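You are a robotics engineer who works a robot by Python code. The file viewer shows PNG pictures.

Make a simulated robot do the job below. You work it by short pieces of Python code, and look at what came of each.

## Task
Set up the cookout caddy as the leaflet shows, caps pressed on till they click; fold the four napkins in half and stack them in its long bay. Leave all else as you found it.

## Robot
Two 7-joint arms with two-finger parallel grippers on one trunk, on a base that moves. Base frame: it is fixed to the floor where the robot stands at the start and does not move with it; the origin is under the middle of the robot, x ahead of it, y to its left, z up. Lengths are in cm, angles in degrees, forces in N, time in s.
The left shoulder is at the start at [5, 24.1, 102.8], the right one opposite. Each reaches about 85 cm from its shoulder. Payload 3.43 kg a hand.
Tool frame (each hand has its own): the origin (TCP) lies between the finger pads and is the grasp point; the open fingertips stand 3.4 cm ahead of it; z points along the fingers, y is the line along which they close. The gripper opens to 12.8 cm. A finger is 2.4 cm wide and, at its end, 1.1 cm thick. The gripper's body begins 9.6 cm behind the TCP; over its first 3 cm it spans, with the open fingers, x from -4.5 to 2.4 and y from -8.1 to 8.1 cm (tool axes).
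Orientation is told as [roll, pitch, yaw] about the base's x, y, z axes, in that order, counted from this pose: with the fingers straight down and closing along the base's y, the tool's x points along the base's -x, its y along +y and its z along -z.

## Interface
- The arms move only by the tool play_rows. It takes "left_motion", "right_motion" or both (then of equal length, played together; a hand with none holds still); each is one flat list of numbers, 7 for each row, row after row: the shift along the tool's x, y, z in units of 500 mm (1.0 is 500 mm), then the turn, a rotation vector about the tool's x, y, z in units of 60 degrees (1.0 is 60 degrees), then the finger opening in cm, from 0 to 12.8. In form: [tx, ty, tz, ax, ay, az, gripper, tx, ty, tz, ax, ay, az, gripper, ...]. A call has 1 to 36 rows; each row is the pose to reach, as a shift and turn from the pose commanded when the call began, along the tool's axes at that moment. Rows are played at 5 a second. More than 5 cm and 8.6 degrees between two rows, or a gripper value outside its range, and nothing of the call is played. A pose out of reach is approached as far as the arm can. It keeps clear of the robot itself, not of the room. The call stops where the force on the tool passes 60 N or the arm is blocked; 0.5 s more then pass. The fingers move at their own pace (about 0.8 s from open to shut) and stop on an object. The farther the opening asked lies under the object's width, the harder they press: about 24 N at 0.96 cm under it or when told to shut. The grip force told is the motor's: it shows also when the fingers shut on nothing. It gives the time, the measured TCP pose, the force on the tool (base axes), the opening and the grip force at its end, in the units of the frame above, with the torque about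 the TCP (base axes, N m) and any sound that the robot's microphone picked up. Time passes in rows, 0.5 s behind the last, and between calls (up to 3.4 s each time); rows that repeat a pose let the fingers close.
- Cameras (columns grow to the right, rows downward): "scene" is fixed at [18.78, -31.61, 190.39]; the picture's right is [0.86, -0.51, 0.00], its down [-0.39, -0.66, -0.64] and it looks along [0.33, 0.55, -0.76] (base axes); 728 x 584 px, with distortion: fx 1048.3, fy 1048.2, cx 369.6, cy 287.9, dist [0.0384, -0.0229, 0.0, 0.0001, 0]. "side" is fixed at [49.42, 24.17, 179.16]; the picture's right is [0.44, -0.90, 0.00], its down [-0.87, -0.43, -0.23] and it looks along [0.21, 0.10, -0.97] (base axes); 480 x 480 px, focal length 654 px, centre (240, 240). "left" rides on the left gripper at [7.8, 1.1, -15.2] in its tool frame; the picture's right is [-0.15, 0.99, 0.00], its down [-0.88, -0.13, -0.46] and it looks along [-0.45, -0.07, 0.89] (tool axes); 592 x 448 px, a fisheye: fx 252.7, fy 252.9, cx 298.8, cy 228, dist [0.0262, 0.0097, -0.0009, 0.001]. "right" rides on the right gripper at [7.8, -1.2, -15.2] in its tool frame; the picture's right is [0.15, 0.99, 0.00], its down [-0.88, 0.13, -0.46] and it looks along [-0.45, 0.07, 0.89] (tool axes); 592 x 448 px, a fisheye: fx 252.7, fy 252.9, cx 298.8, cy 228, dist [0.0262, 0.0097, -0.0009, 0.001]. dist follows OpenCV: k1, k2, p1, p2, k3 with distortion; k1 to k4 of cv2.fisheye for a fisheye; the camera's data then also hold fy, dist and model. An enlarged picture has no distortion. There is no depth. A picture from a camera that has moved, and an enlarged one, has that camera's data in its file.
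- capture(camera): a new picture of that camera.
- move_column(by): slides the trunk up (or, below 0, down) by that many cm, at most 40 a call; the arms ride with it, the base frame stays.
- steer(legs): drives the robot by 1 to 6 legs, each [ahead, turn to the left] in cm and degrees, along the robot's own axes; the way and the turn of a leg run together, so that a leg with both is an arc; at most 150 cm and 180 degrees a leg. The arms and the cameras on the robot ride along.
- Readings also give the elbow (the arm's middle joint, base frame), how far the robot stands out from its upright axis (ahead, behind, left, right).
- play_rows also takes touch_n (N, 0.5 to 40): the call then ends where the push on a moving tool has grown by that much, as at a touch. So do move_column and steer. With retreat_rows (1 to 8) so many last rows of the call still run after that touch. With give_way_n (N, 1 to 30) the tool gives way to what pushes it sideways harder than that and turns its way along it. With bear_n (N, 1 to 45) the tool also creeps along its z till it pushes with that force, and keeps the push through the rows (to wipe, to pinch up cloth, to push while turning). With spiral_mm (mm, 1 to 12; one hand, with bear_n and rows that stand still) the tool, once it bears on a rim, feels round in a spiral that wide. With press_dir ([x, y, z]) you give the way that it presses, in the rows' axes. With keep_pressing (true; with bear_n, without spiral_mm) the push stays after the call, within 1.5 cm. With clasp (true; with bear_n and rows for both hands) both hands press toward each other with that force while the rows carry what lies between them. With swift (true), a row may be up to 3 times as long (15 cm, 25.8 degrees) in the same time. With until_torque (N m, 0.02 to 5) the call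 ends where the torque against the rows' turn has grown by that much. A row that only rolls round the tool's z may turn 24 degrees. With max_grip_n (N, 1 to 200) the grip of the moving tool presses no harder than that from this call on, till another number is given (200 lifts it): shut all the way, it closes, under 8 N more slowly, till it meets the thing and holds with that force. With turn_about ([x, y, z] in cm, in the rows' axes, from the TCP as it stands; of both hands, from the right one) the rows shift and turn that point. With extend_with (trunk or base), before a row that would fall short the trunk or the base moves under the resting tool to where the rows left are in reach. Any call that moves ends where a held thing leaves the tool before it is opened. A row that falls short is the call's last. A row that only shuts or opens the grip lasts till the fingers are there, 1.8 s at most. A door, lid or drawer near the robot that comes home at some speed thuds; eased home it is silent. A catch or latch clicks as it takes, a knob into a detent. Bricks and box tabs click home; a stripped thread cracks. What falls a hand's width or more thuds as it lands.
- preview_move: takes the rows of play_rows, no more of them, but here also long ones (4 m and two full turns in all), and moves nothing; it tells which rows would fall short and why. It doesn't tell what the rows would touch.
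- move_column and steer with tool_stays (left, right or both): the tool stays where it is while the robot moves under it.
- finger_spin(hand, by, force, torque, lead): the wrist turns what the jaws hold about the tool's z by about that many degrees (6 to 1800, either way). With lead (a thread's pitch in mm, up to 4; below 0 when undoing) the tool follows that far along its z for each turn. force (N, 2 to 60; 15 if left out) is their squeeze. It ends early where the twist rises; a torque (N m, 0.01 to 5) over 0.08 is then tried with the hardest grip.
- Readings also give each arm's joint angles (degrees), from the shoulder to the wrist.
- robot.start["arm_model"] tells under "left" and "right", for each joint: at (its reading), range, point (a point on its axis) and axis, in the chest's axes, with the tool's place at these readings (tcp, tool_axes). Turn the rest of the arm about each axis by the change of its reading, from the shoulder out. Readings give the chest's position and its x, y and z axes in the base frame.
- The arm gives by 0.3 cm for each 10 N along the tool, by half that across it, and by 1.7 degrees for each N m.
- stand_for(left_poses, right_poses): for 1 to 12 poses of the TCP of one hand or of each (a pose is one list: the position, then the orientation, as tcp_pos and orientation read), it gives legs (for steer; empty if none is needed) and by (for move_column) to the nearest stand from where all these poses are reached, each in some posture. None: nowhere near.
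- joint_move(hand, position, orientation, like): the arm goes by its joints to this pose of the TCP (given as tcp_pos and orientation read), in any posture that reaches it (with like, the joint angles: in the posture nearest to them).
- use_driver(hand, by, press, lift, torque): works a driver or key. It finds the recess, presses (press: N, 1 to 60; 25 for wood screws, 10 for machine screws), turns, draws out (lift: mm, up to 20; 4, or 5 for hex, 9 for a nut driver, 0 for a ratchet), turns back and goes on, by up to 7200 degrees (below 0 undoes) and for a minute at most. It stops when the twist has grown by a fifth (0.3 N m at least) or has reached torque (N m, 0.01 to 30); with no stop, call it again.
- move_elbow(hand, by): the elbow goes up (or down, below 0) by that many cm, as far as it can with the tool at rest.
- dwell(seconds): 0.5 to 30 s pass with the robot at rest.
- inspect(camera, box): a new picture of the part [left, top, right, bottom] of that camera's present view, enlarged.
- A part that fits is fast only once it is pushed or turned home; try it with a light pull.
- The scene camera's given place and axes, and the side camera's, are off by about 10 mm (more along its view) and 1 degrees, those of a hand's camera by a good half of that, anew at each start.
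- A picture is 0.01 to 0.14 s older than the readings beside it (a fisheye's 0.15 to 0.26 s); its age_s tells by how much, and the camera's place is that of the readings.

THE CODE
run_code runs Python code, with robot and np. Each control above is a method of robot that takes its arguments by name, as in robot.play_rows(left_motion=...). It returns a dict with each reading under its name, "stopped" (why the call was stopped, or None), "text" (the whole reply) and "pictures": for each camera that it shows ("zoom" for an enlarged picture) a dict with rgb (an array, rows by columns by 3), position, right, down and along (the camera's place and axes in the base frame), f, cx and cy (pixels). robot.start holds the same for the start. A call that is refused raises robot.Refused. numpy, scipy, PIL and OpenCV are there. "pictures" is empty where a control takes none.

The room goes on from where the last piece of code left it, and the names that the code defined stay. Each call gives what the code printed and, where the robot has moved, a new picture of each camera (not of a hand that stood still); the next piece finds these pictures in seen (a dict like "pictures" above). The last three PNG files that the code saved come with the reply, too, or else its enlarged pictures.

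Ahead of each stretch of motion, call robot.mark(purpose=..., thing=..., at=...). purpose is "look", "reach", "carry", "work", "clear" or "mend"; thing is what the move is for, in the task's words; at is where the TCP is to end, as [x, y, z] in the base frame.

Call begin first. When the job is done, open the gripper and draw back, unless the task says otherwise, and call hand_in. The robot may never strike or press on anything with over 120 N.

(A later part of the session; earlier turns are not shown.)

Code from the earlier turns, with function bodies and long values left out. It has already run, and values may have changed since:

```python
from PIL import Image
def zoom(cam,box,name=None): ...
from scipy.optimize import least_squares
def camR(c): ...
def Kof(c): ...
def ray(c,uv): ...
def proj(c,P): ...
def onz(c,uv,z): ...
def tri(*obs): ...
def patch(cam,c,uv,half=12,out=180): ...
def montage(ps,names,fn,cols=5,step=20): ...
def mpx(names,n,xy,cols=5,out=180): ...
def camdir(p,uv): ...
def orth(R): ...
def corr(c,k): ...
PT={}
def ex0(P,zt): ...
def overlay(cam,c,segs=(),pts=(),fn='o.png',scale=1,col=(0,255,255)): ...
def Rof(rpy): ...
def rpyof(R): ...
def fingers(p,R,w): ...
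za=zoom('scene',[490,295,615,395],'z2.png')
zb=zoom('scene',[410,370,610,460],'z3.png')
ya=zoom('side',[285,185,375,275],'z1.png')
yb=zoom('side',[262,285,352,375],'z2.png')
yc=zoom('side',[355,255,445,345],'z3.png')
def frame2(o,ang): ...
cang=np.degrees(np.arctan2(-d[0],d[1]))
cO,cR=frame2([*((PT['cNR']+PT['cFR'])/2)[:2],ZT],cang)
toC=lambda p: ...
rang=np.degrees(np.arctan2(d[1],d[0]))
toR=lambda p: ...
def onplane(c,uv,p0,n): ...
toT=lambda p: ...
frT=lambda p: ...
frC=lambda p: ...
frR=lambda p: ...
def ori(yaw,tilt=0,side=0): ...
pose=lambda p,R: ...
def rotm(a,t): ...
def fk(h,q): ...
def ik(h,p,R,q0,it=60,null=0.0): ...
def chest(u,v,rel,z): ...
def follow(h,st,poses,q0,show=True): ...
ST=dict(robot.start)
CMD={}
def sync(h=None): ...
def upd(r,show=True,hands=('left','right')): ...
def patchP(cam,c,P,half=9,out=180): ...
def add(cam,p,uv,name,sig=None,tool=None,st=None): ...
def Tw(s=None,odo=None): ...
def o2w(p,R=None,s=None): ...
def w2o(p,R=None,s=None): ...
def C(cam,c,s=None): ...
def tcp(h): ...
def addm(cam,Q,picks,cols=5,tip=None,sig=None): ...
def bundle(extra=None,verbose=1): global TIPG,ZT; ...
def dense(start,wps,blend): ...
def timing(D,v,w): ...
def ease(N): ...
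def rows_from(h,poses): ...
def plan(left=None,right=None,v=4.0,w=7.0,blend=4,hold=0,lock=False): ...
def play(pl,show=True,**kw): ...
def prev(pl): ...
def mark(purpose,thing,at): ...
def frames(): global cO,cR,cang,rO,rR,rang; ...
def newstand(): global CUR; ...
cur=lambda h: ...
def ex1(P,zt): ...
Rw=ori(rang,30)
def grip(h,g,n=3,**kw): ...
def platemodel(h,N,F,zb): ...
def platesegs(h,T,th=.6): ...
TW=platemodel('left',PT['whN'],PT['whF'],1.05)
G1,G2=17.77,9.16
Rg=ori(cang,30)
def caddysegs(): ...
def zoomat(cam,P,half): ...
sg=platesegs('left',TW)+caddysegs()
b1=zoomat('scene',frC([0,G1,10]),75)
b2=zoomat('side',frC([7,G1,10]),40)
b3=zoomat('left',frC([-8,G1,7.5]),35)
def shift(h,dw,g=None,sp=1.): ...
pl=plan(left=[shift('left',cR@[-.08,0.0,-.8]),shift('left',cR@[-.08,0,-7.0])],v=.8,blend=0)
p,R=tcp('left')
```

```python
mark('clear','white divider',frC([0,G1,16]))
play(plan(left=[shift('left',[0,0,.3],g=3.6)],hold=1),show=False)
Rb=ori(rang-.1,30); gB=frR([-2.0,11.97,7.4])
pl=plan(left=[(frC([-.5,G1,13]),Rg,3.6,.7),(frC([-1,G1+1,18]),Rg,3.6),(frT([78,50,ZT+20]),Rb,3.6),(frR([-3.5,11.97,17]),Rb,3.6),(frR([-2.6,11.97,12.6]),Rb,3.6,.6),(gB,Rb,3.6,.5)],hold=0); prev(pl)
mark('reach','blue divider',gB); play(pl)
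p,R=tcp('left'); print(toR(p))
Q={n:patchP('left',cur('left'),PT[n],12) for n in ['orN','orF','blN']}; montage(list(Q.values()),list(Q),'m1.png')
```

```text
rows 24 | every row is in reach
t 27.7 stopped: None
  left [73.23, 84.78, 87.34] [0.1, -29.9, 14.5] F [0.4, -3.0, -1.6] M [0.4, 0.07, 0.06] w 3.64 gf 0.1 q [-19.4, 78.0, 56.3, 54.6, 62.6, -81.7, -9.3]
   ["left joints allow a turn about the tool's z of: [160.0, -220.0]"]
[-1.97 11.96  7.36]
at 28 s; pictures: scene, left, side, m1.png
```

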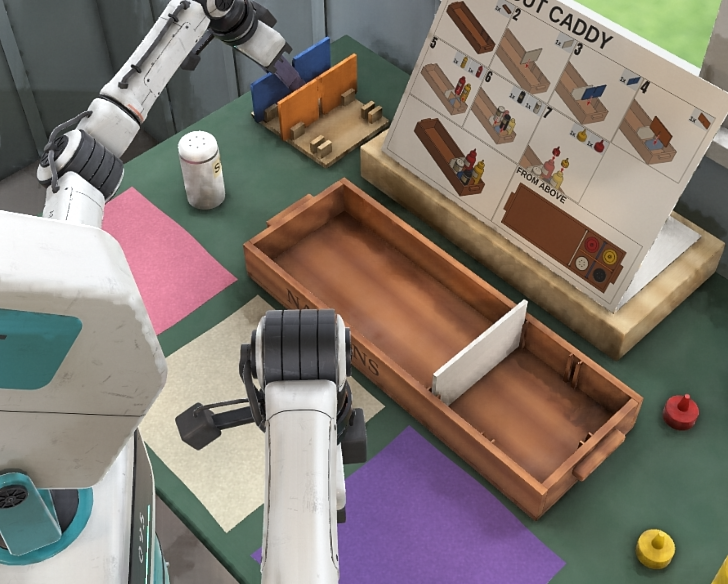

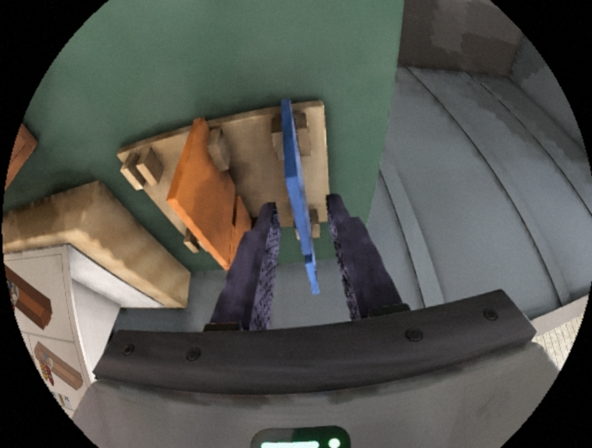

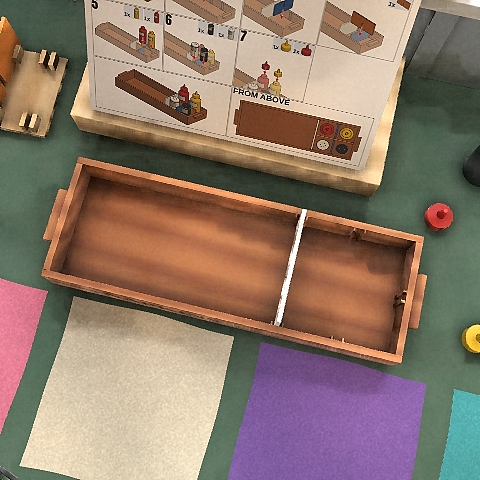

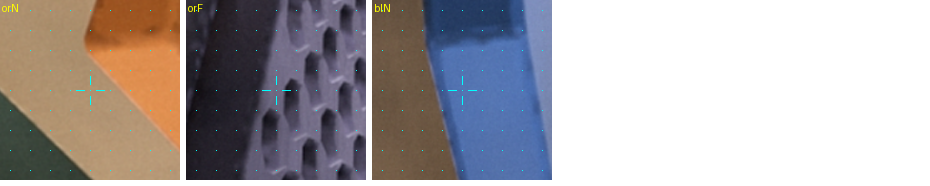

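```python
print(toT(o2w(ST['left_elbow'])),ST['chest position'])
grip('left',0.0,n=2)
TB=platemodel('left',PT['blN'],PT['blF'],1.05)
Q={n:patchP('left',cur('left'),PT[n],12) for n in ['orN','blN']}; montage(list(Q.values()),list(Q),'m1.png')
def place_plate(T,centre,R):
    """TCP position that puts the middle of the plate's bottom edge at centre"""
    return np.array(centre)-R@(T[2]+T[3])/2
hov=place_plate(TB,frC([0,G2,7.9]),Rg); print(toC(hov))
if ST['left_width']>.4:
    pl=plan(left=[(frR([-2,11.97,11.5]),Rb,0,.6),(frR([-2.3,11.6,19]),Rb,0),(frT([77,50,ZT+21]),Rb,0),(frC([-2,G1,20]),Rg,0),(hov+[0,0,4.5],Rg,0),(hov,Rg,0,.6)],hold=2,blend=3); prev(pl)
    mark('carry','blue divider',hov-[0,0,6.65]); play(pl)
    sg=platesegs('left',TB)+caddysegs()
    b1=zoomat('scene',frC([0,G2,10]),75); overlay('scene',b1,sg,fn='o1.png')
    b2=zoomat('side',frC([7,G2,10]),40); overlay('side',b2,sg,fn='o2.png')
    b3=zoomat('left',frC([-8,G2,7.5]),35); overlay('left',b3,sg,fn='o3.png');
    p,R=tcp('left'); print([toC(p+R@t) for t in TB])
```

```text
[50.25 59.86 97.9 ] [9.48, 20.82, 102.82]
t 28.7 stopped: None
  left [73.23, 84.78, 87.36] [0.1, -30.0, 14.5] F [0.7, -2.8, -1.2] M [0.36, 0.14, 0.06] w 0.56 gf 24.3 q [-19.4, 78.0, 56.4, 54.6, 62.6, -81.7, -9.3]
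   ["left joints allow a turn about the tool's z of: [160.0, -220.0]"]
plate in tool [[ 4.66  0.   -4.17]
 [-9.26  0.03  3.88]
 [-5.46  0.02 10.46]
 [ 8.47 -0.01  2.42]]
[-1.92  9.16 14.23]
rows 27 | every row is in reach
t 34.6 stopped: None
  left [68.85, 16.78, 94.2] [-0.1, -30.2, 12.9] F [1.7, -4.6, -0.5] M [0.6, 0.29, 0.33] w 0.56 gf 24.2 q [-66.7, 146.6, 80.4, 95.7, 79.6, -95.7, 96.9]
   ["left joints allow a turn about the tool's z of: [260.0, -70.0]"]
[array([-7.97,  9.29, 15.48]), array([ 8.1 ,  9.31, 15.53]), array([8.13, 9.3 , 7.92]), array([-7.95,  9.28,  7.87])]
at 35 s; pictures: scene, left, side, o1.png, o2.png, o3.png
```

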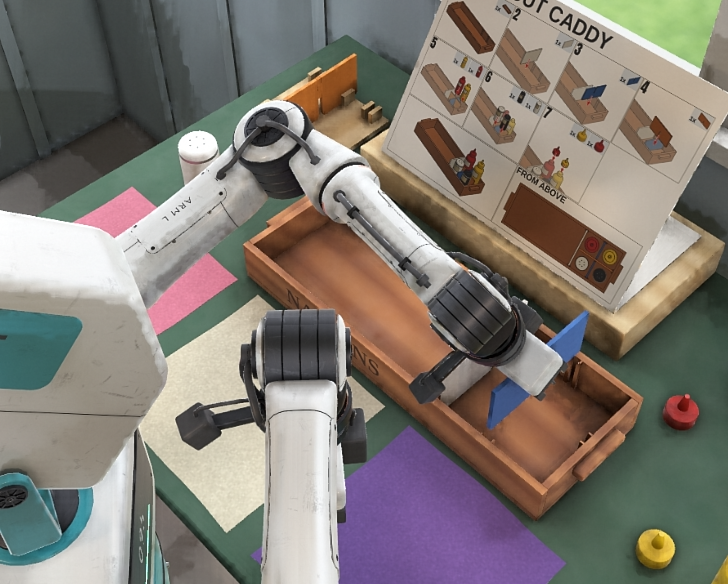

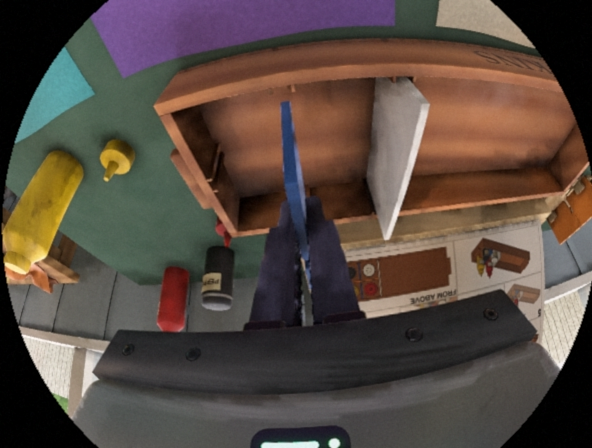

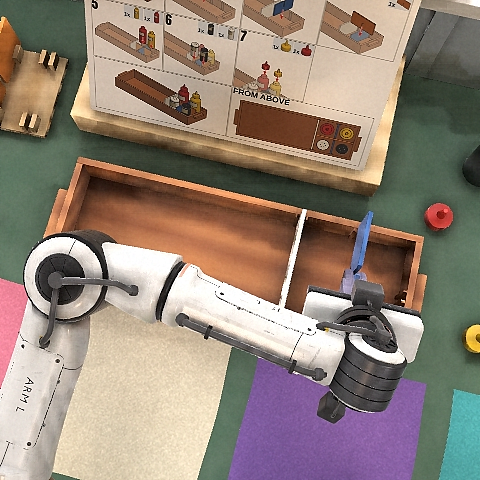

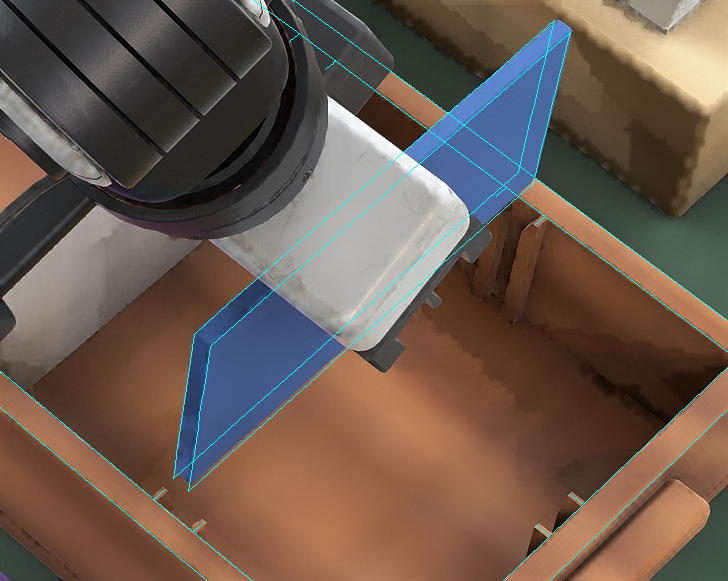

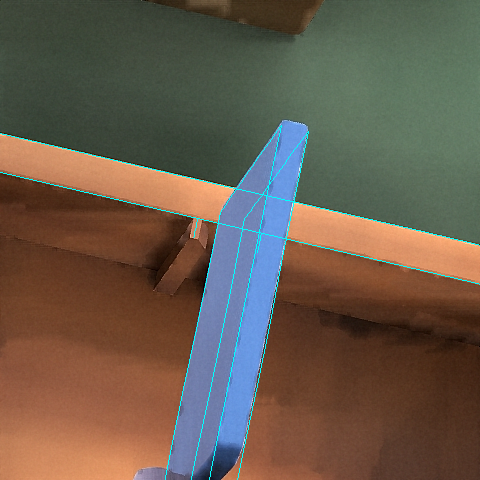

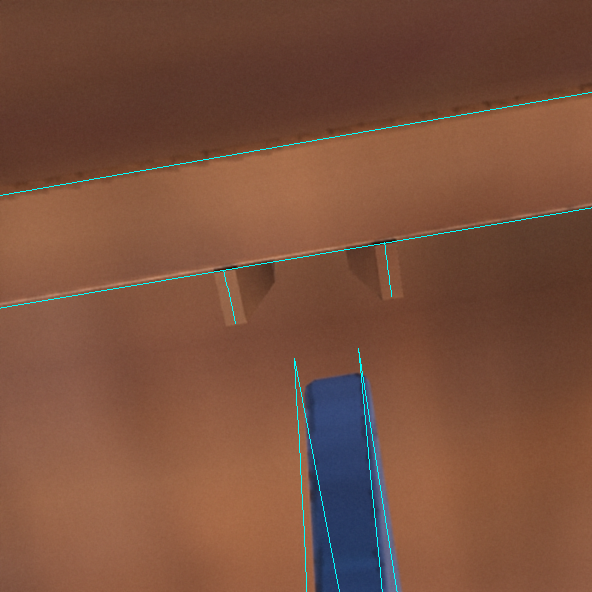

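```python
S4=dict(seen); S4z=[zoom('left',[140,210,260,340]),zoom('left',[0,130,140,290])]
print(toT(o2w(ST['left_elbow'])),ST['chest position'])
pl=plan(left=[shift('left',cR@[-.06,-.14,-.8]),shift('left',cR@[-.06,-.14,-7.0])],v=.8,blend=0); prev(pl)
cp=np.array(ST['chest position']);cRm=np.array(ST['chest axes']).T
q=np.array(ST['left_joint angles']); t,Rt,P,A=fk('left',q); print(cp+cRm@t)
J=np.r_[np.cross(A,t-P).T,20*A.T]; n=np.linalg.svd(J)[2][-1]; print('null',n, 'elbow dz',np.cross(A[:3],P[3]-P[:3]).T@n[:3])
print('dq for 6.6 down',np.degrees(np.linalg.pinv(J)@[0,0,-6.6,0,0,0]))
```

```text
[ 61.3   32.31 113.1 ] [9.48, 20.81, 102.78]
rows 11 | left hand would fall short: row 7, 8, 9, 10, 11 (row 7: joint 1, 2 at its end (1 is at the shoulder); short by 0.8 cm and 0.0 degrees; another posture of the arm reaches the last pose; with extend_with the robot looks for a place from which the rows are in reach)
[68.85 16.79 94.27]
null [-0.49 -0.07  0.66  0.   -0.38 -0.42 -0.08] elbow dz [  3.68   1.68 -11.34]
dq for 6.6 down [-5.68 -1.43 -3.39  4.82 -5.02  5.14  5.24]
at 35 s; pictures: scene, side, 221_zoom.png, 222_zoom.png
```

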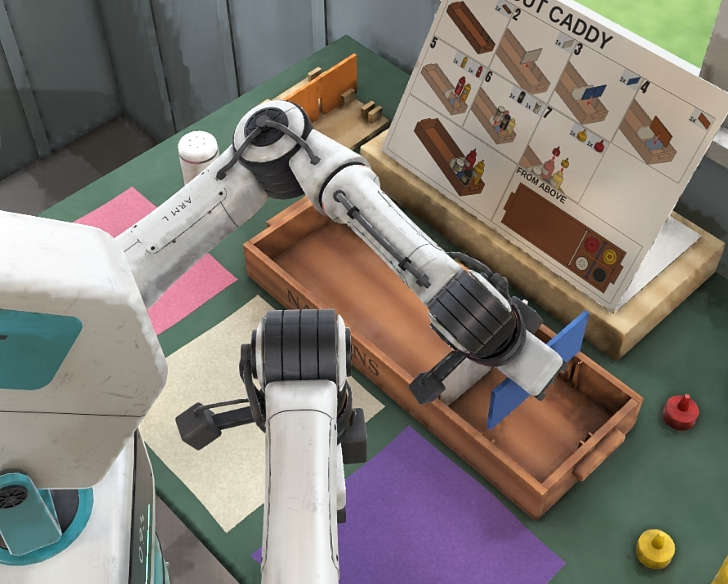

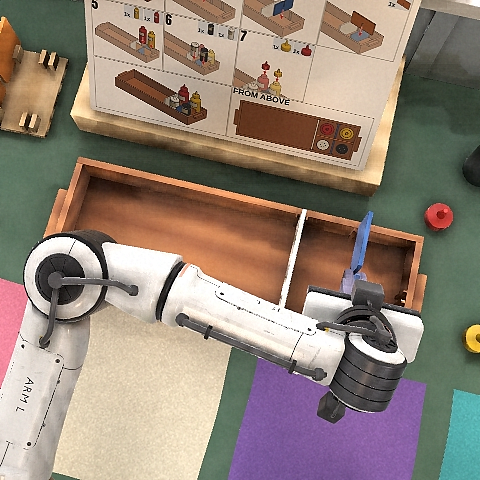

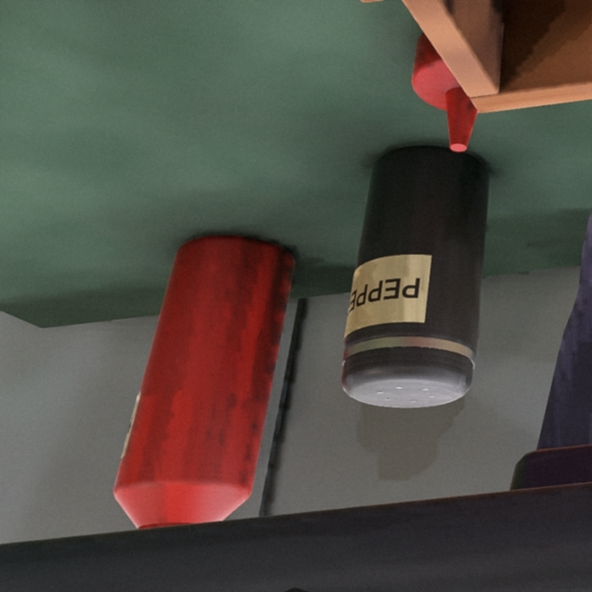

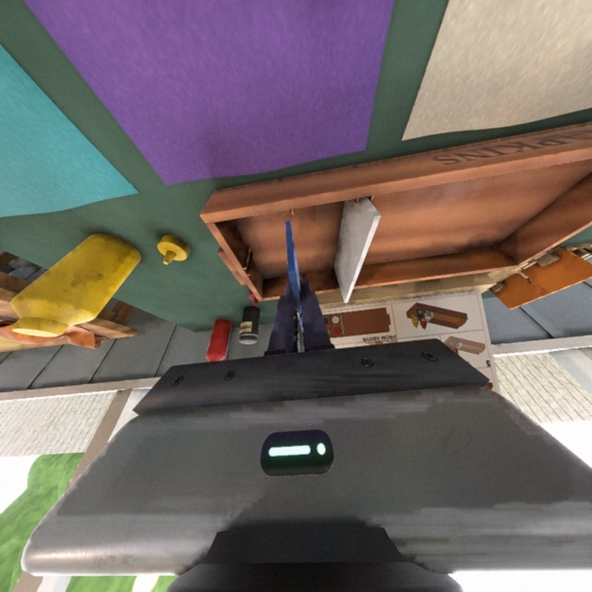

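```python
mark('work','blue divider',hov-[0,0,6.65])
pl=plan(left=[shift('left',cR@[-.06,-.12,-.8]),shift('left',cR@[-.06,-.12,-2.2])],v=.8,blend=0)
r=play(pl,touch_n=9)
p,R=tcp('left'); print([toC(p+R@t) for t in TB])
if not r['stopped']:
    zb=toC(p+R@(TB[2]+TB[3])/2)[2]
    r=upd(robot.move_column(by=-float(zb-1.22+.35),touch_n=9),hands=['left']); sync()
    p,R=tcp('left'); print([toC(p+R@t) for t in TB],ST['chest position'])
```

```text
t 36.2 stopped: None
  left [68.82, 16.66, 91.99] [-0.1, -30.2, 12.9] F [0.3, -2.7, 0.0] M [0.25, 0.11, 0.19] w 0.56 gf 24.7 q [-67.2, 146.7, 77.1, 97.1, 79.0, -92.6, 99.1]
   ["left joints allow a turn about the tool's z of: [0.0, 0.0]"]
[array([-8.03,  9.18, 13.27]), array([ 8.05,  9.2 , 13.32]), array([8.08, 9.19, 5.71]), array([-8.  ,  9.17,  5.66])]
t 39.7 stopped: None
  left [68.84, 16.68, 87.54] [-0.2, -30.0, 12.9] F [0.5, -1.9, 5.7] M [0.19, 0.17, 0.22] w 0.56 gf 23.6 q [-66.5, 146.8, 76.4, 96.9, 79.7, -92.1, 98.9]
[array([-8.  ,  9.2 ,  8.84]), array([8.08, 9.21, 8.83]), array([8.08, 9.19, 1.23]), array([-8.  ,  9.18,  1.23])] [9.45, 20.82, 98.25]
at 40 s; pictures: scene, right, left, side
```

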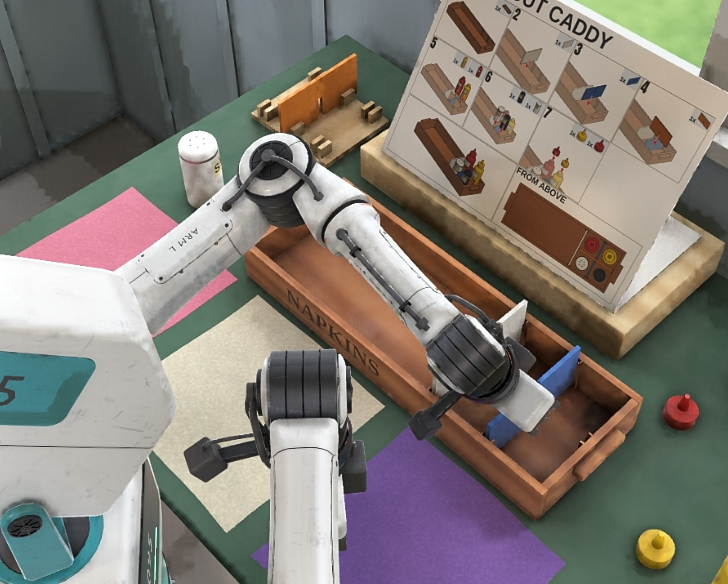

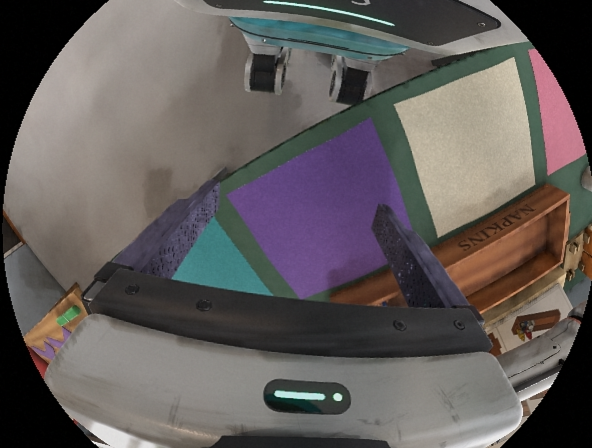

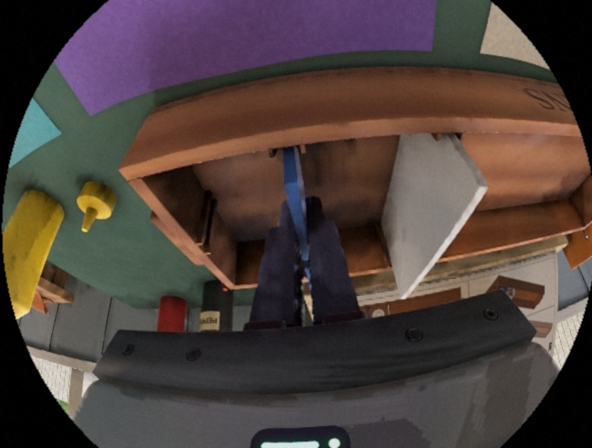

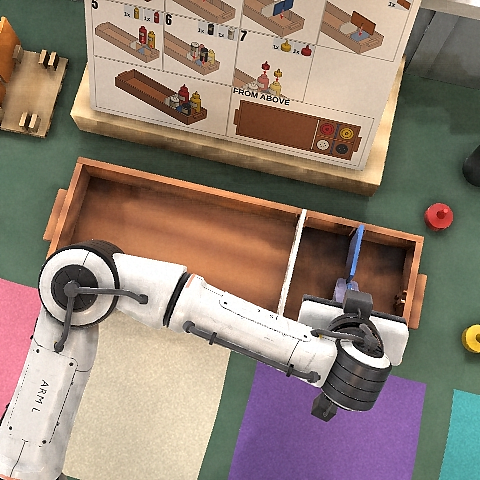

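```python
mark('clear','blue divider',frC([-2,G2,16]))
play(plan(left=[shift('left',[0,0,.4],g=3.4)],hold=1),show=False)
r=upd(robot.move_column(by=5.0),hands=['left']); sync()
p,R=tcp('left'); print(toC(p))
Ro=ori(rang,30); gO=frR([-4.1,6.0,7.5])
pl=plan(left=[(frC([-2,G2+.2,17]),Rg,3.4,.7),(frC([-2,G1+2,20]),Rg,3.4),(frT([77,50,ZT+20]),Ro,3.4),(frR([-5,6,17]),Ro,3.4),(frR([-4.4,6,12.6]),Ro,3.4,.6),(gO,Ro,3.4,.5)],hold=1); prev(pl)
mark('reach','orange divider',gO); play(pl)
p,R=tcp('left'); print(toR(p),toT(o2w(ST['left_elbow'])))
a=zoomat('left',PT['orN'],50); s=[(frR([x,6+y,z]),frR([x2,6+y,z2])) for y in(-.3,.3) for x,z,x2,z2 in((-8.05,8.6,8.05,8.6),(-8.05,8.6,-8.05,1.05))]; overlay('left',a,s,fn='o1.png');
```

```text
t 41.5 stopped: None
  left [68.84, 16.65, 92.57] [-0.2, -30.0, 12.9] F [0.3, -2.3, -0.2] M [0.29, 0.04, 0.11] w 3.36 gf 0.1 q [-66.5, 146.8, 76.9, 96.8, 79.7, -92.5, 98.7]
[-1.89  9.17 12.59]
rows 25 | every row is in reach
t 46.7 stopped: None
  left [72.79, 78.45, 87.37] [0.0, -30.0, 14.6] F [2.1, -2.9, 0.4] M [0.25, 0.33, 0.37] w 3.36 gf 0.0 q [-30.2, 73.1, 62.7, 73.7, 62.7, -84.5, 4.6]
   ["left joints allow a turn about the tool's z of: [180.0, -170.0]"]
[-4.    5.94  7.39] [48.12 60.83 96.2 ]
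at 47 s; pictures: scene, right, left, side, o1.png
```

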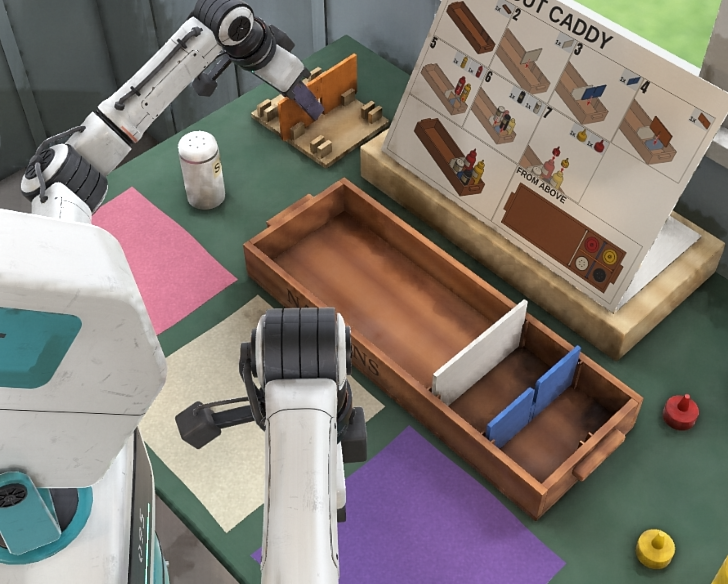

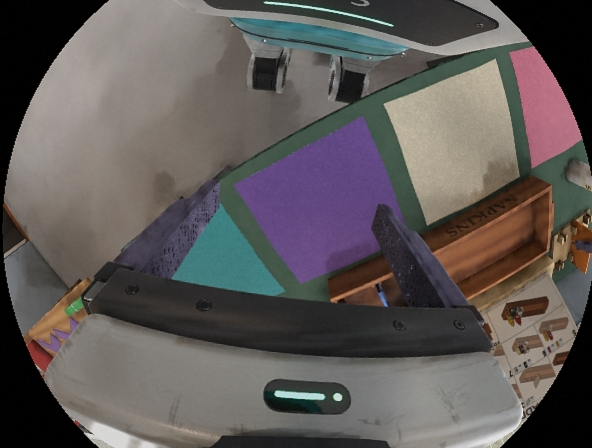

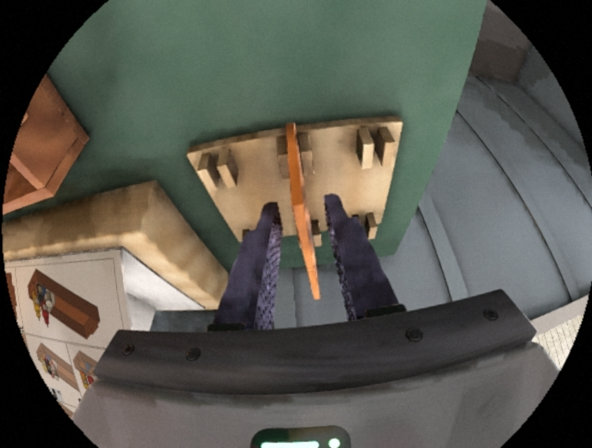

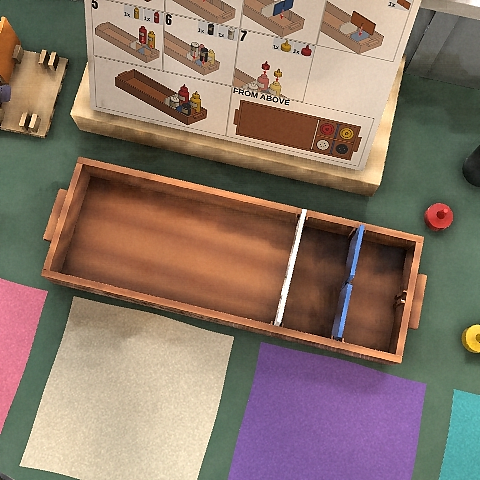

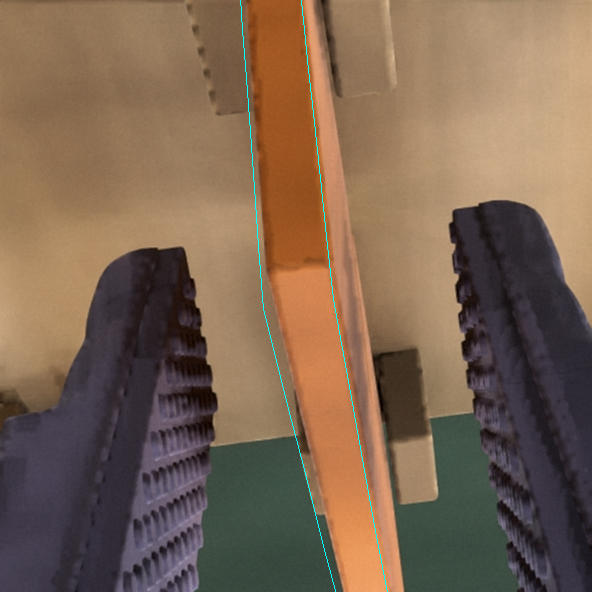

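```python
grip('left',0.0,n=2)
TO=platemodel('left',PT['orN'],PT['orF'],1.05)
a=zoomat('left',PT['orN'],50); overlay('left',a,platesegs('left',TO),fn='o1.png')
a=zoomat('scene',frR([0,6,5]),55); overlay('scene',a,platesegs('left',TO)+fingers(*tcp('left'),.55),fn='o2.png')
a=zoomat('side',frC([0,9,8]),70); overlay('side',a,caddysegs()+[(frC([x,G2-1,8.83]),frC([x,G2+1,8.83])) for x in(-.7,.7)]+[(frC([-8.1,G1+y,10.2]),frC([8.1,G1+y,10.2])) for y in(-.3,.3)]+[(frC([-8.1,G2+y,8.83]),frC([8.1,G2+y,8.83])) for y in(-.3,.3)],fn='o3.png')
Rg3=ori(cang-90,30); hov=place_plate(TO,frC([0,G2+.05,11.0]),Rg3); print(toC(hov))
wp=[(frR([-4.1,6,11.5]),Ro,0,.6),(frR([-4.5,5.6,20]),Ro,0),(frT([77,48,ZT+22]),ori(-8,30),0),(hov+cR@[0,6,4],Rg3,0),(hov,Rg3,0,.6)]
prev(plan(left=wp+[(hov-[0,0,10.1],Rg3,0)]));
```

```text
t 47.6 stopped: None
  left [72.79, 78.44, 87.37] [0.0, -30.0, 14.6] F [2.3, -3.0, 0.2] M [0.29, 0.33, 0.38] w 0.53 gf 24.3 q [-30.2, 73.1, 62.7, 73.6, 62.7, -84.5, 4.6]
   ["left joints allow a turn about the tool's z of: [180.0, -170.0]"]
plate in tool [[  2.89   0.07  -3.06]
 [-11.04   0.08   4.98]
 [ -7.27   0.08  11.52]
 [  6.66   0.07   3.48]]
[-0.   13.22 17.34]
rows 26 | every row is in reach
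at 48 s; pictures: scene, left, side, o1.png, o2.png, o3.png
```

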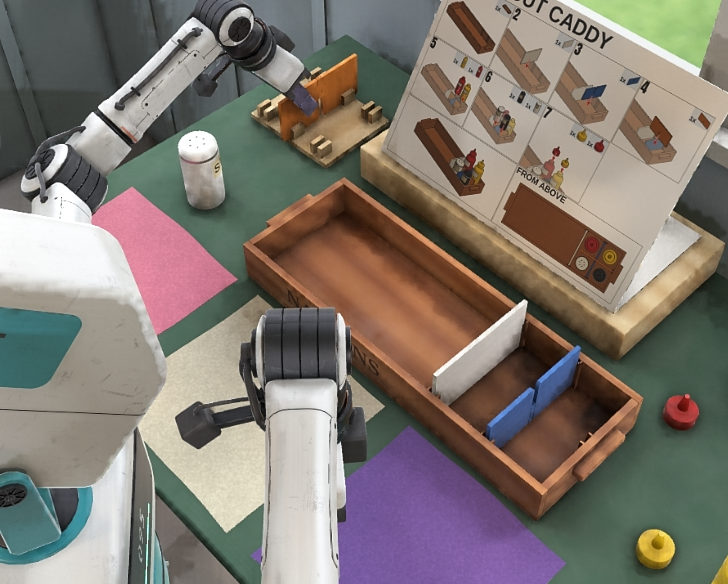

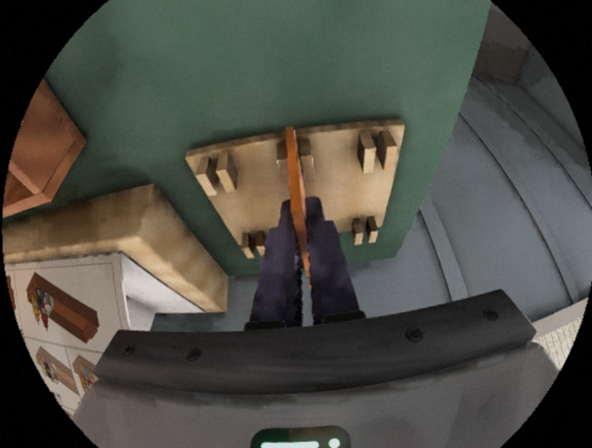

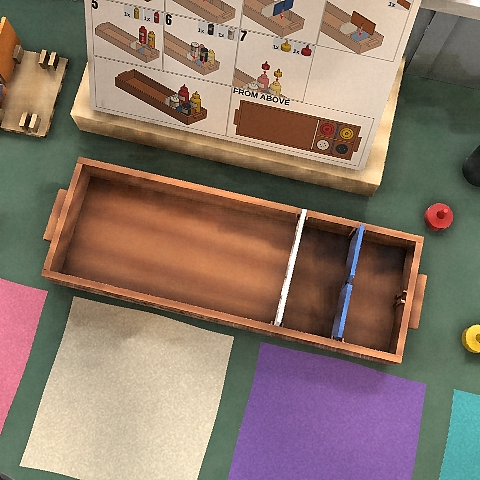

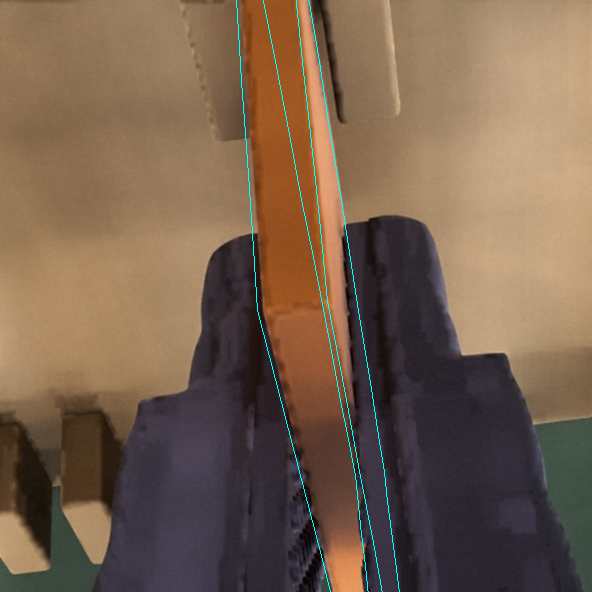

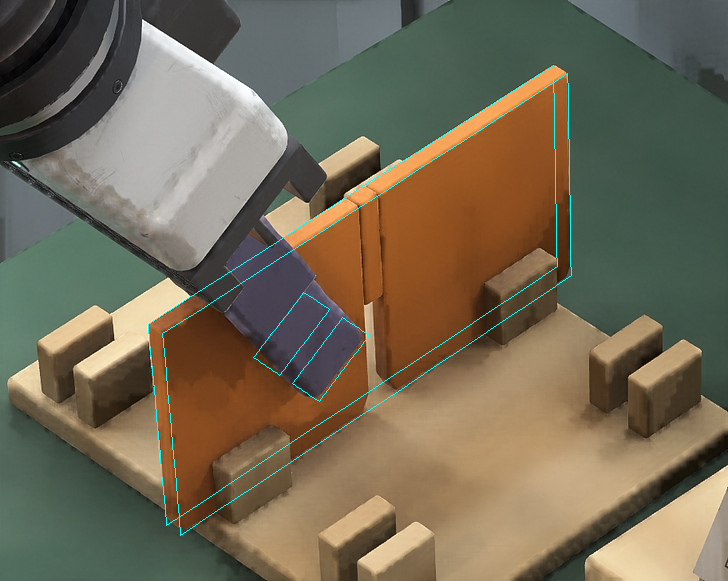

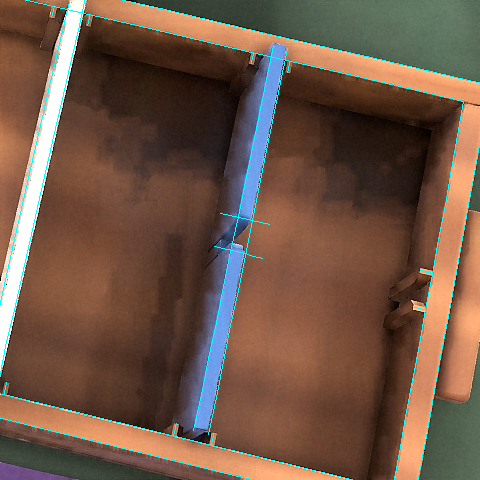

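```python
mark('carry','orange divider',hov-[0,0,9.8]); play(plan(left=wp,hold=3))
sg=platesegs('left',TO)+caddysegs()+[(frC([x,G2-.3,8.83]),frC([x,G2+.3,8.83])) for x in(-.7,.7)]+[(frC([-8.1,G1+y,10.2]),frC([8.1,G1+y,10.2])) for y in(-.3,.3)]
b1=zoomat('scene',frC([0,G2,12]),85); overlay('scene',b1,sg,fn='o1.png')
b2=zoomat('side',frC([0,5,12]),45); overlay('side',b2,sg,fn='o2.png')
b3=zoomat('left',frC([0,14,10.5]),55); overlay('left',b3,sg,fn='o3.png');
p,R=tcp('left'); print([toC(p+R@t) for t in TO])
```

```text
t 52.9 stopped: None
  left [69.8, 20.99, 97.37] [-0.2, -30.0, -77.2] F [0.3, -0.3, -1.0] M [-0.14, 0.1, -0.12] w 0.53 gf 23.9 q [-51.4, 125.2, 62.1, 89.3, 123.0, -67.5, -23.9]
   ["left joints allow a turn about the tool's z of: [150.0, -220.0]"]
[array([ 0.02, 17.22, 18.6 ]), array([ 0.  ,  1.14, 18.6 ]), array([-0.02,  1.14, 11.05]), array([-0.01, 17.22, 11.05])]
at 53 s; pictures: scene, left, side, o1.png, o2.png, o3.png
```

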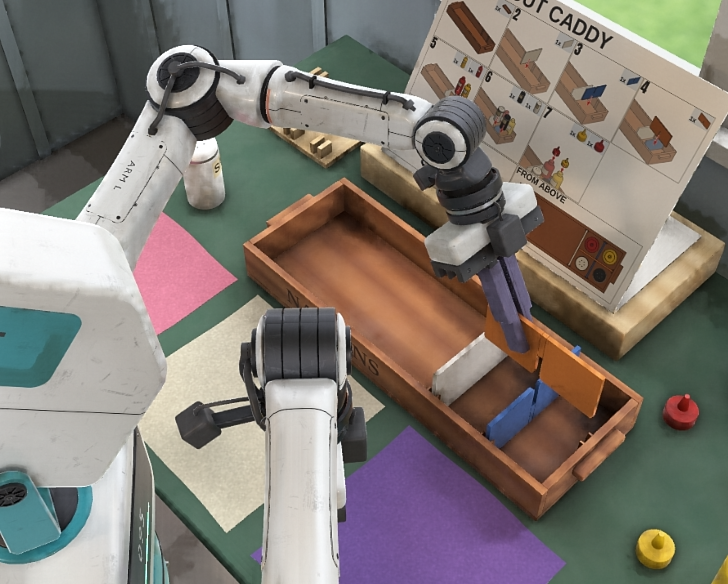

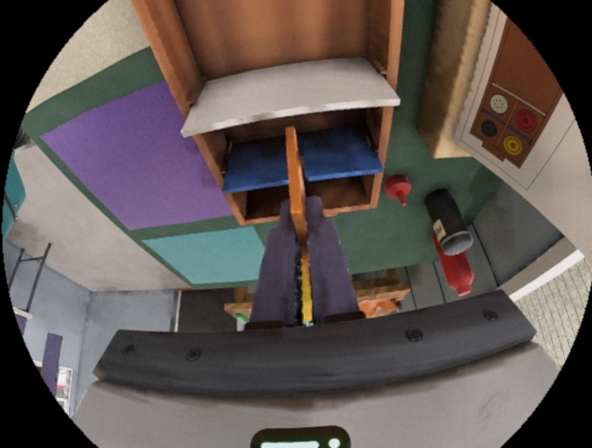

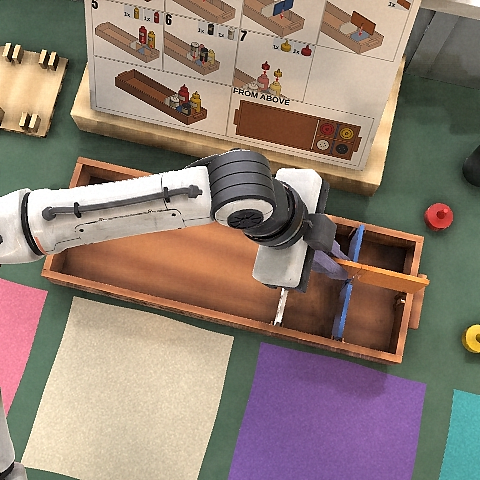

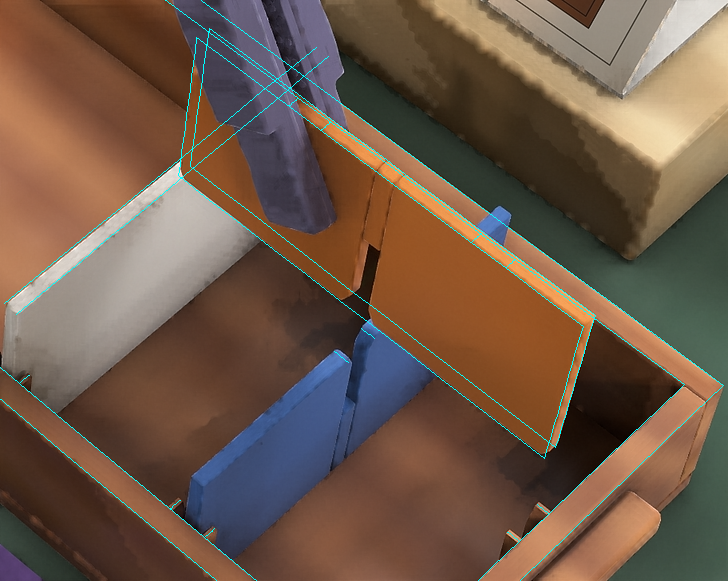

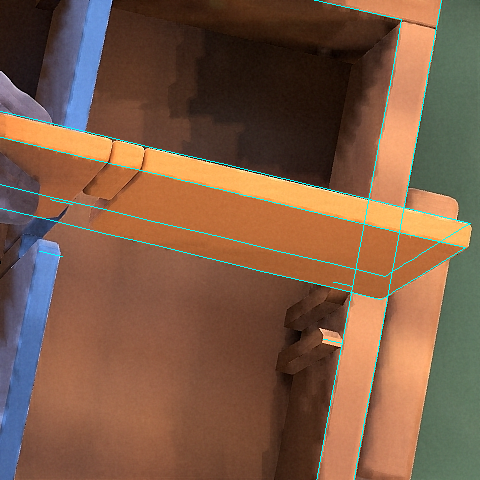

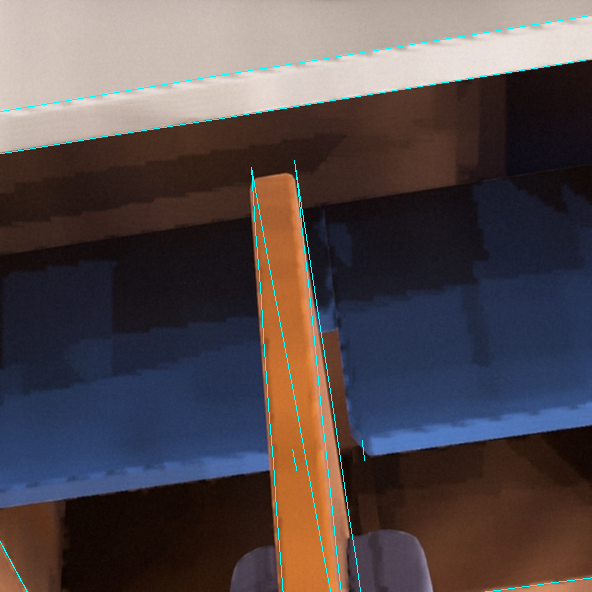

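```python
S5=dict(seen); S5z=[zoom('left',[370,160,500,310])]
mark('work','orange divider',hov-[0,0,9.8])
pl=plan(left=[shift('left',cR@[.05,0,-.8]),shift('left',cR@[.05,0,-10.2])],v=.8,blend=0); prev(pl)
r=play(pl,touch_n=9)
p,R=tcp('left'); print([toC(p+R@t) for t in TO])
b1=zoomat('scene',frC([0,G2,6]),85); overlay('scene',b1,platesegs('left',TO),fn='o1.png');
```

```text
rows 15 | every row is in reach
t 57.4 stopped: None
  left [69.82, 21.0, 87.55] [0.0, -29.9, -77.3] F [-0.2, -1.6, 3.7] M [0.2, 0.05, 0.03] w 0.53 gf 24.0 q [-51.8, 126.1, 46.0, 95.1, 124.8, -50.2, -28.2]
   ["left joints allow a turn about the tool's z of: [150.0, -220.0]"]
  ! left off by [-0.01 -0.03  0.43]
[array([ 0.03, 17.23,  8.79]), array([0.02, 1.14, 8.76]), array([0.02, 1.16, 1.21]), array([ 0.03, 17.24,  1.24])]
at 57 s; pictures: scene, left, side, o1.png
```

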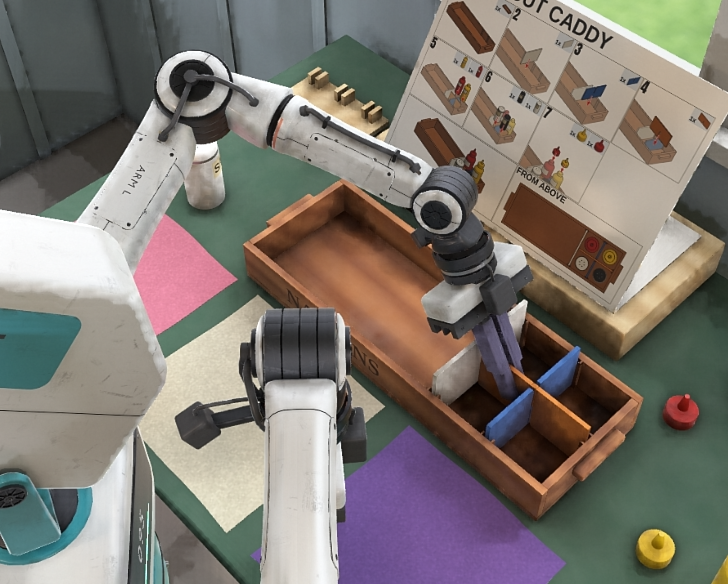

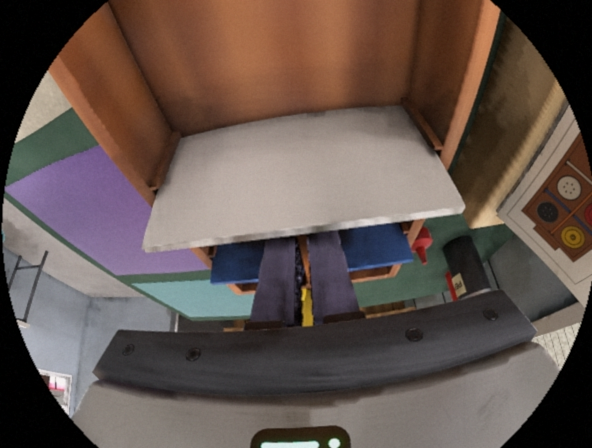

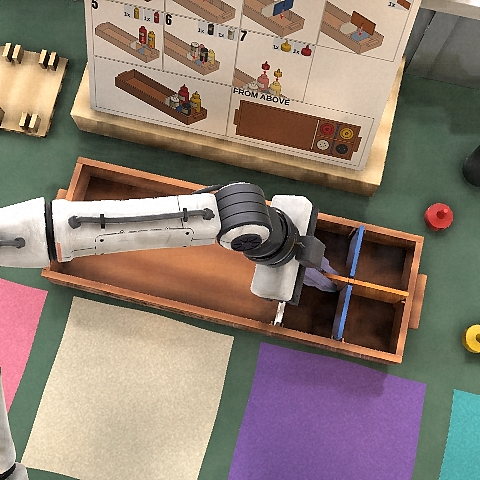

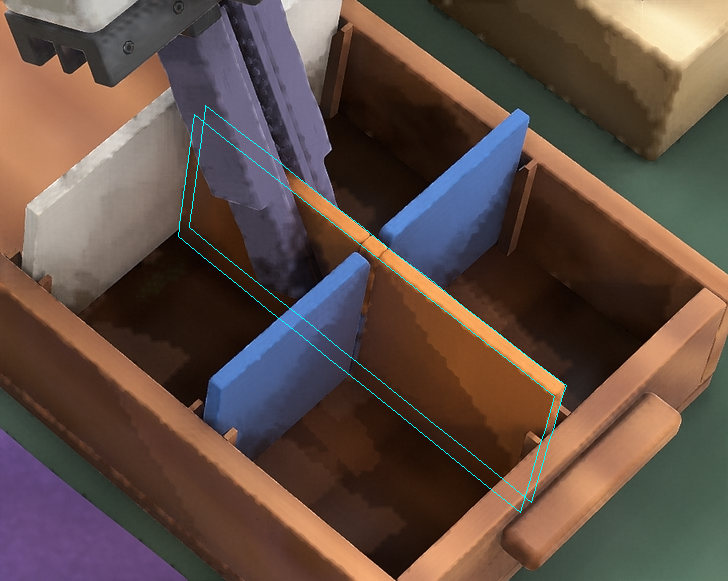

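```python
Image.fromarray(S5z[0]['rgb']).save('z1.png')
zs=zoom('scene',[160,120,260,220],'z2.png')
zc=zoom('scene',[610,380,728,584],'z3.png')
K4=C('left',S4z[0]); W4=C('left',S4z[1])
def circ_from_edges(c,uvL,uvR,z):
    a,b=onz(c,uvL,z),onz(c,uvR,z); return toT((a+b)/2),np.linalg.norm(a-b)
print('ketchup base',circ_from_edges(K4,(177,250),(295,258),ZT),'front',toT(onz(K4,(235,236),ZT)))
print('pepper base',circ_from_edges(K4,(372,168),(489,170),ZT),'front',toT(onz(K4,(432,146),ZT)))
print('mustard base',circ_from_edges(W4,(88,238),(141,258),ZT))
```

```text
ketchup base (array([103.59, -28.61,  79.98]), np.float64(5.961115539024799)) front [101.37 -27.46  79.98]
pepper base (array([ 96.7 , -14.78,  79.98]), np.float64(5.520004699523139)) front [ 94.54 -13.9   79.98]
mustard base (array([ 69.41, -28.9 ,  79.98]), np.float64(6.2143947494601965))
at 57 s; pictures: z1.png, z2.png, z3.png
```

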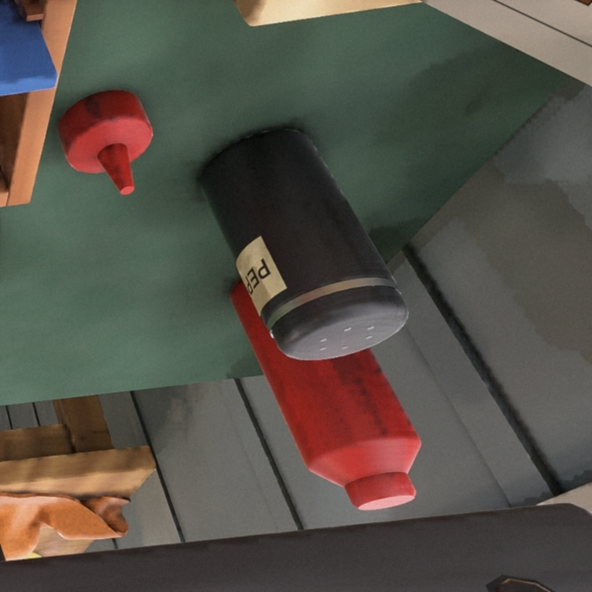

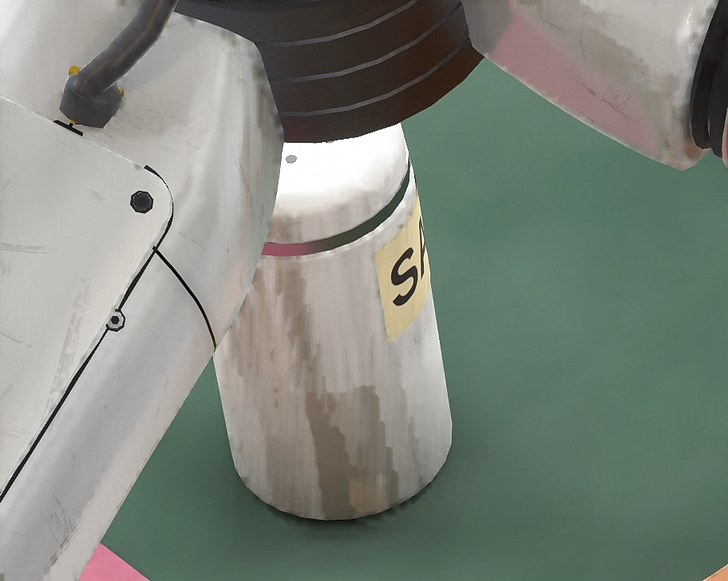

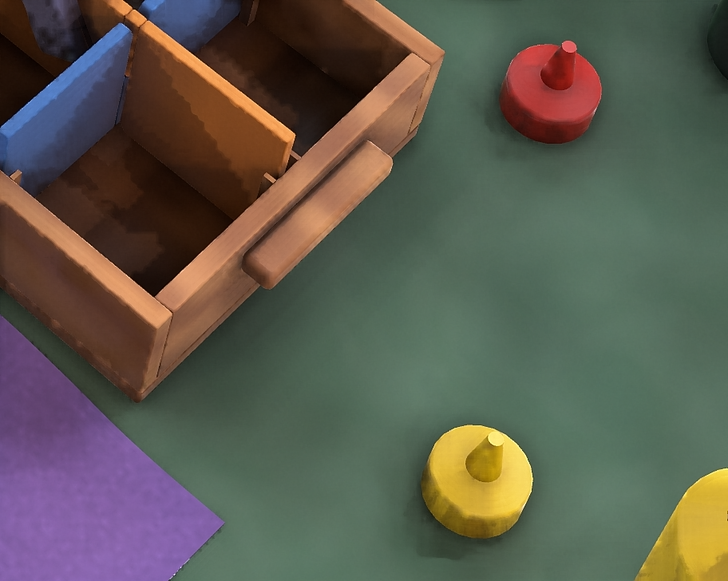

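```python
K5=C('left',S5z[0])
def height_at(c,uv,xy):
    o,d=ray(c,uv); t=np.dot(np.array(xy[:2])-o[:2],d[:2])/np.dot(d[:2],d[:2]); p=o+d*t; return p[2]-ZT,np.linalg.norm(p[:2]-xy[:2])
def axis_fit(obs,r0=3):
    """obs: (cam,uv) silhouette points of an upright cylinder; returns x,y,r"""
    rs=[ray(c,uv) for c,uv in obs]
    def f(x): return [abs(np.cross(np.r_[d[:2]/np.linalg.norm(d[:2]),0],np.r_[x[:2]-o[:2],0])[2])-x[2] for o,d in rs]
    return f
ket=least_squares(axis_fit([(K4,(175,260)),(K4,(117,480)),(K4,(294,265)),(K4,(253,480)),(K5,(236,305)),(K5,(303,458)),(K5,(378,360)),(K5,(419,436))]),[*frT([103.8,-28.5,0])[:2],2.9]); print('ket',ket.x,toT([*ket.x[:2],0]),ket.fun)
pep=least_squares(axis_fit([(K4,(371,180)),(K4,(348,320)),(K4,(489,180)),(K4,(478,330)),(K5,(203,185)),(K5,(260,310)),(K5,(318,150)),(K5,(390,272))]),[*frT([97,-15,0])[:2],2.8]); print('pep',pep.x,toT([*pep.x[:2],0]),pep.fun)
print('ket top',height_at(K5,(386,502),ket.x),'neck base',height_at(K5,(377,482),ket.x),'shoulder',height_at(K5,(364,456),ket.x))
print('pep top',height_at(K5,(347,338),pep.x),height_at(K4,(409,393),pep.x))
Zc=C('scene',zc); print('caps tips',toT(onz(Zc,(569,47),PT['redtip'][2])),toT(PT['redtip']),toT(onz(Zc,(495,439),PT['redtip'][2])))
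def rev(xy,prof,z0=None,R=None,n=24):
    z0=ZT if z0 is None else z0; R=np.eye(3) if R is None else R; s=[]; a=np.linspace(0,2*np.pi,n+1)
    for r,z in prof:
        c=[np.array([xy[0],xy[1],z0])+R@[r*np.cos(t),r*np.sin(t),z] for t in a]; s+=[(c[i],c[i+1]) for i in range(n)]
    return s
PB=[(2.9,0),(2.9,13.2),(1.6,15),(1.6,16.2)]; PS=[(2.75,0),(2.75,9),(2.75,10.6),(2.3,11)]; PC=[(2.1,0),(2.1,1.9),(.7,1.9),(.35,4.6)]
rc=PT['redtip'][:2]; yc_=onz(Zc,(495,439),PT['redtip'][2])[:2]
overlay('left',S5z[0],rev(ket.x,PB)+rev(pep.x,PS)+rev(rc,PC),fn='o1.png')
overlay('scene',zc,rev(rc,PC)+rev(yc_,PC),fn='o2.png')
overlay('left',S4['left'],rev(frT([69.8,-29.4,0]),PB)+rev(yc_,PC),fn=None,scale=3).crop((0,350,600,900)).save('o3.png')
```

```text
ket [107.36  -6.44   2.96] [103.68 -28.62   0.  ] [-0.01 -0.   -0.   -0.01 -0.06  0.07  0.02 -0.  ]
pep [97.84  5.66  2.75] [ 96.88 -14.81   0.  ] [-0.03  0.05  0.    0.02 -0.05  0.03  0.   -0.02]
ket top (np.float64(15.311389335458074), np.float64(0.045498519155118954)) neck base (np.float64(14.14378503727373), np.float64(0.0026046088309630844)) shoulder (np.float64(12.560195957257747), np.float64(0.005952611169661189))
pep top (np.float64(10.841939487611796), np.float64(0.025634432686630685)) (np.float64(10.783349142316396), np.float64(0.08596351654821831))
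caps tips [87.34 -9.62 84.51] [87.36 -9.62 84.51] [ 70.39 -18.41  84.51]
at 57 s; pictures: o1.png, o2.png, o3.png
```

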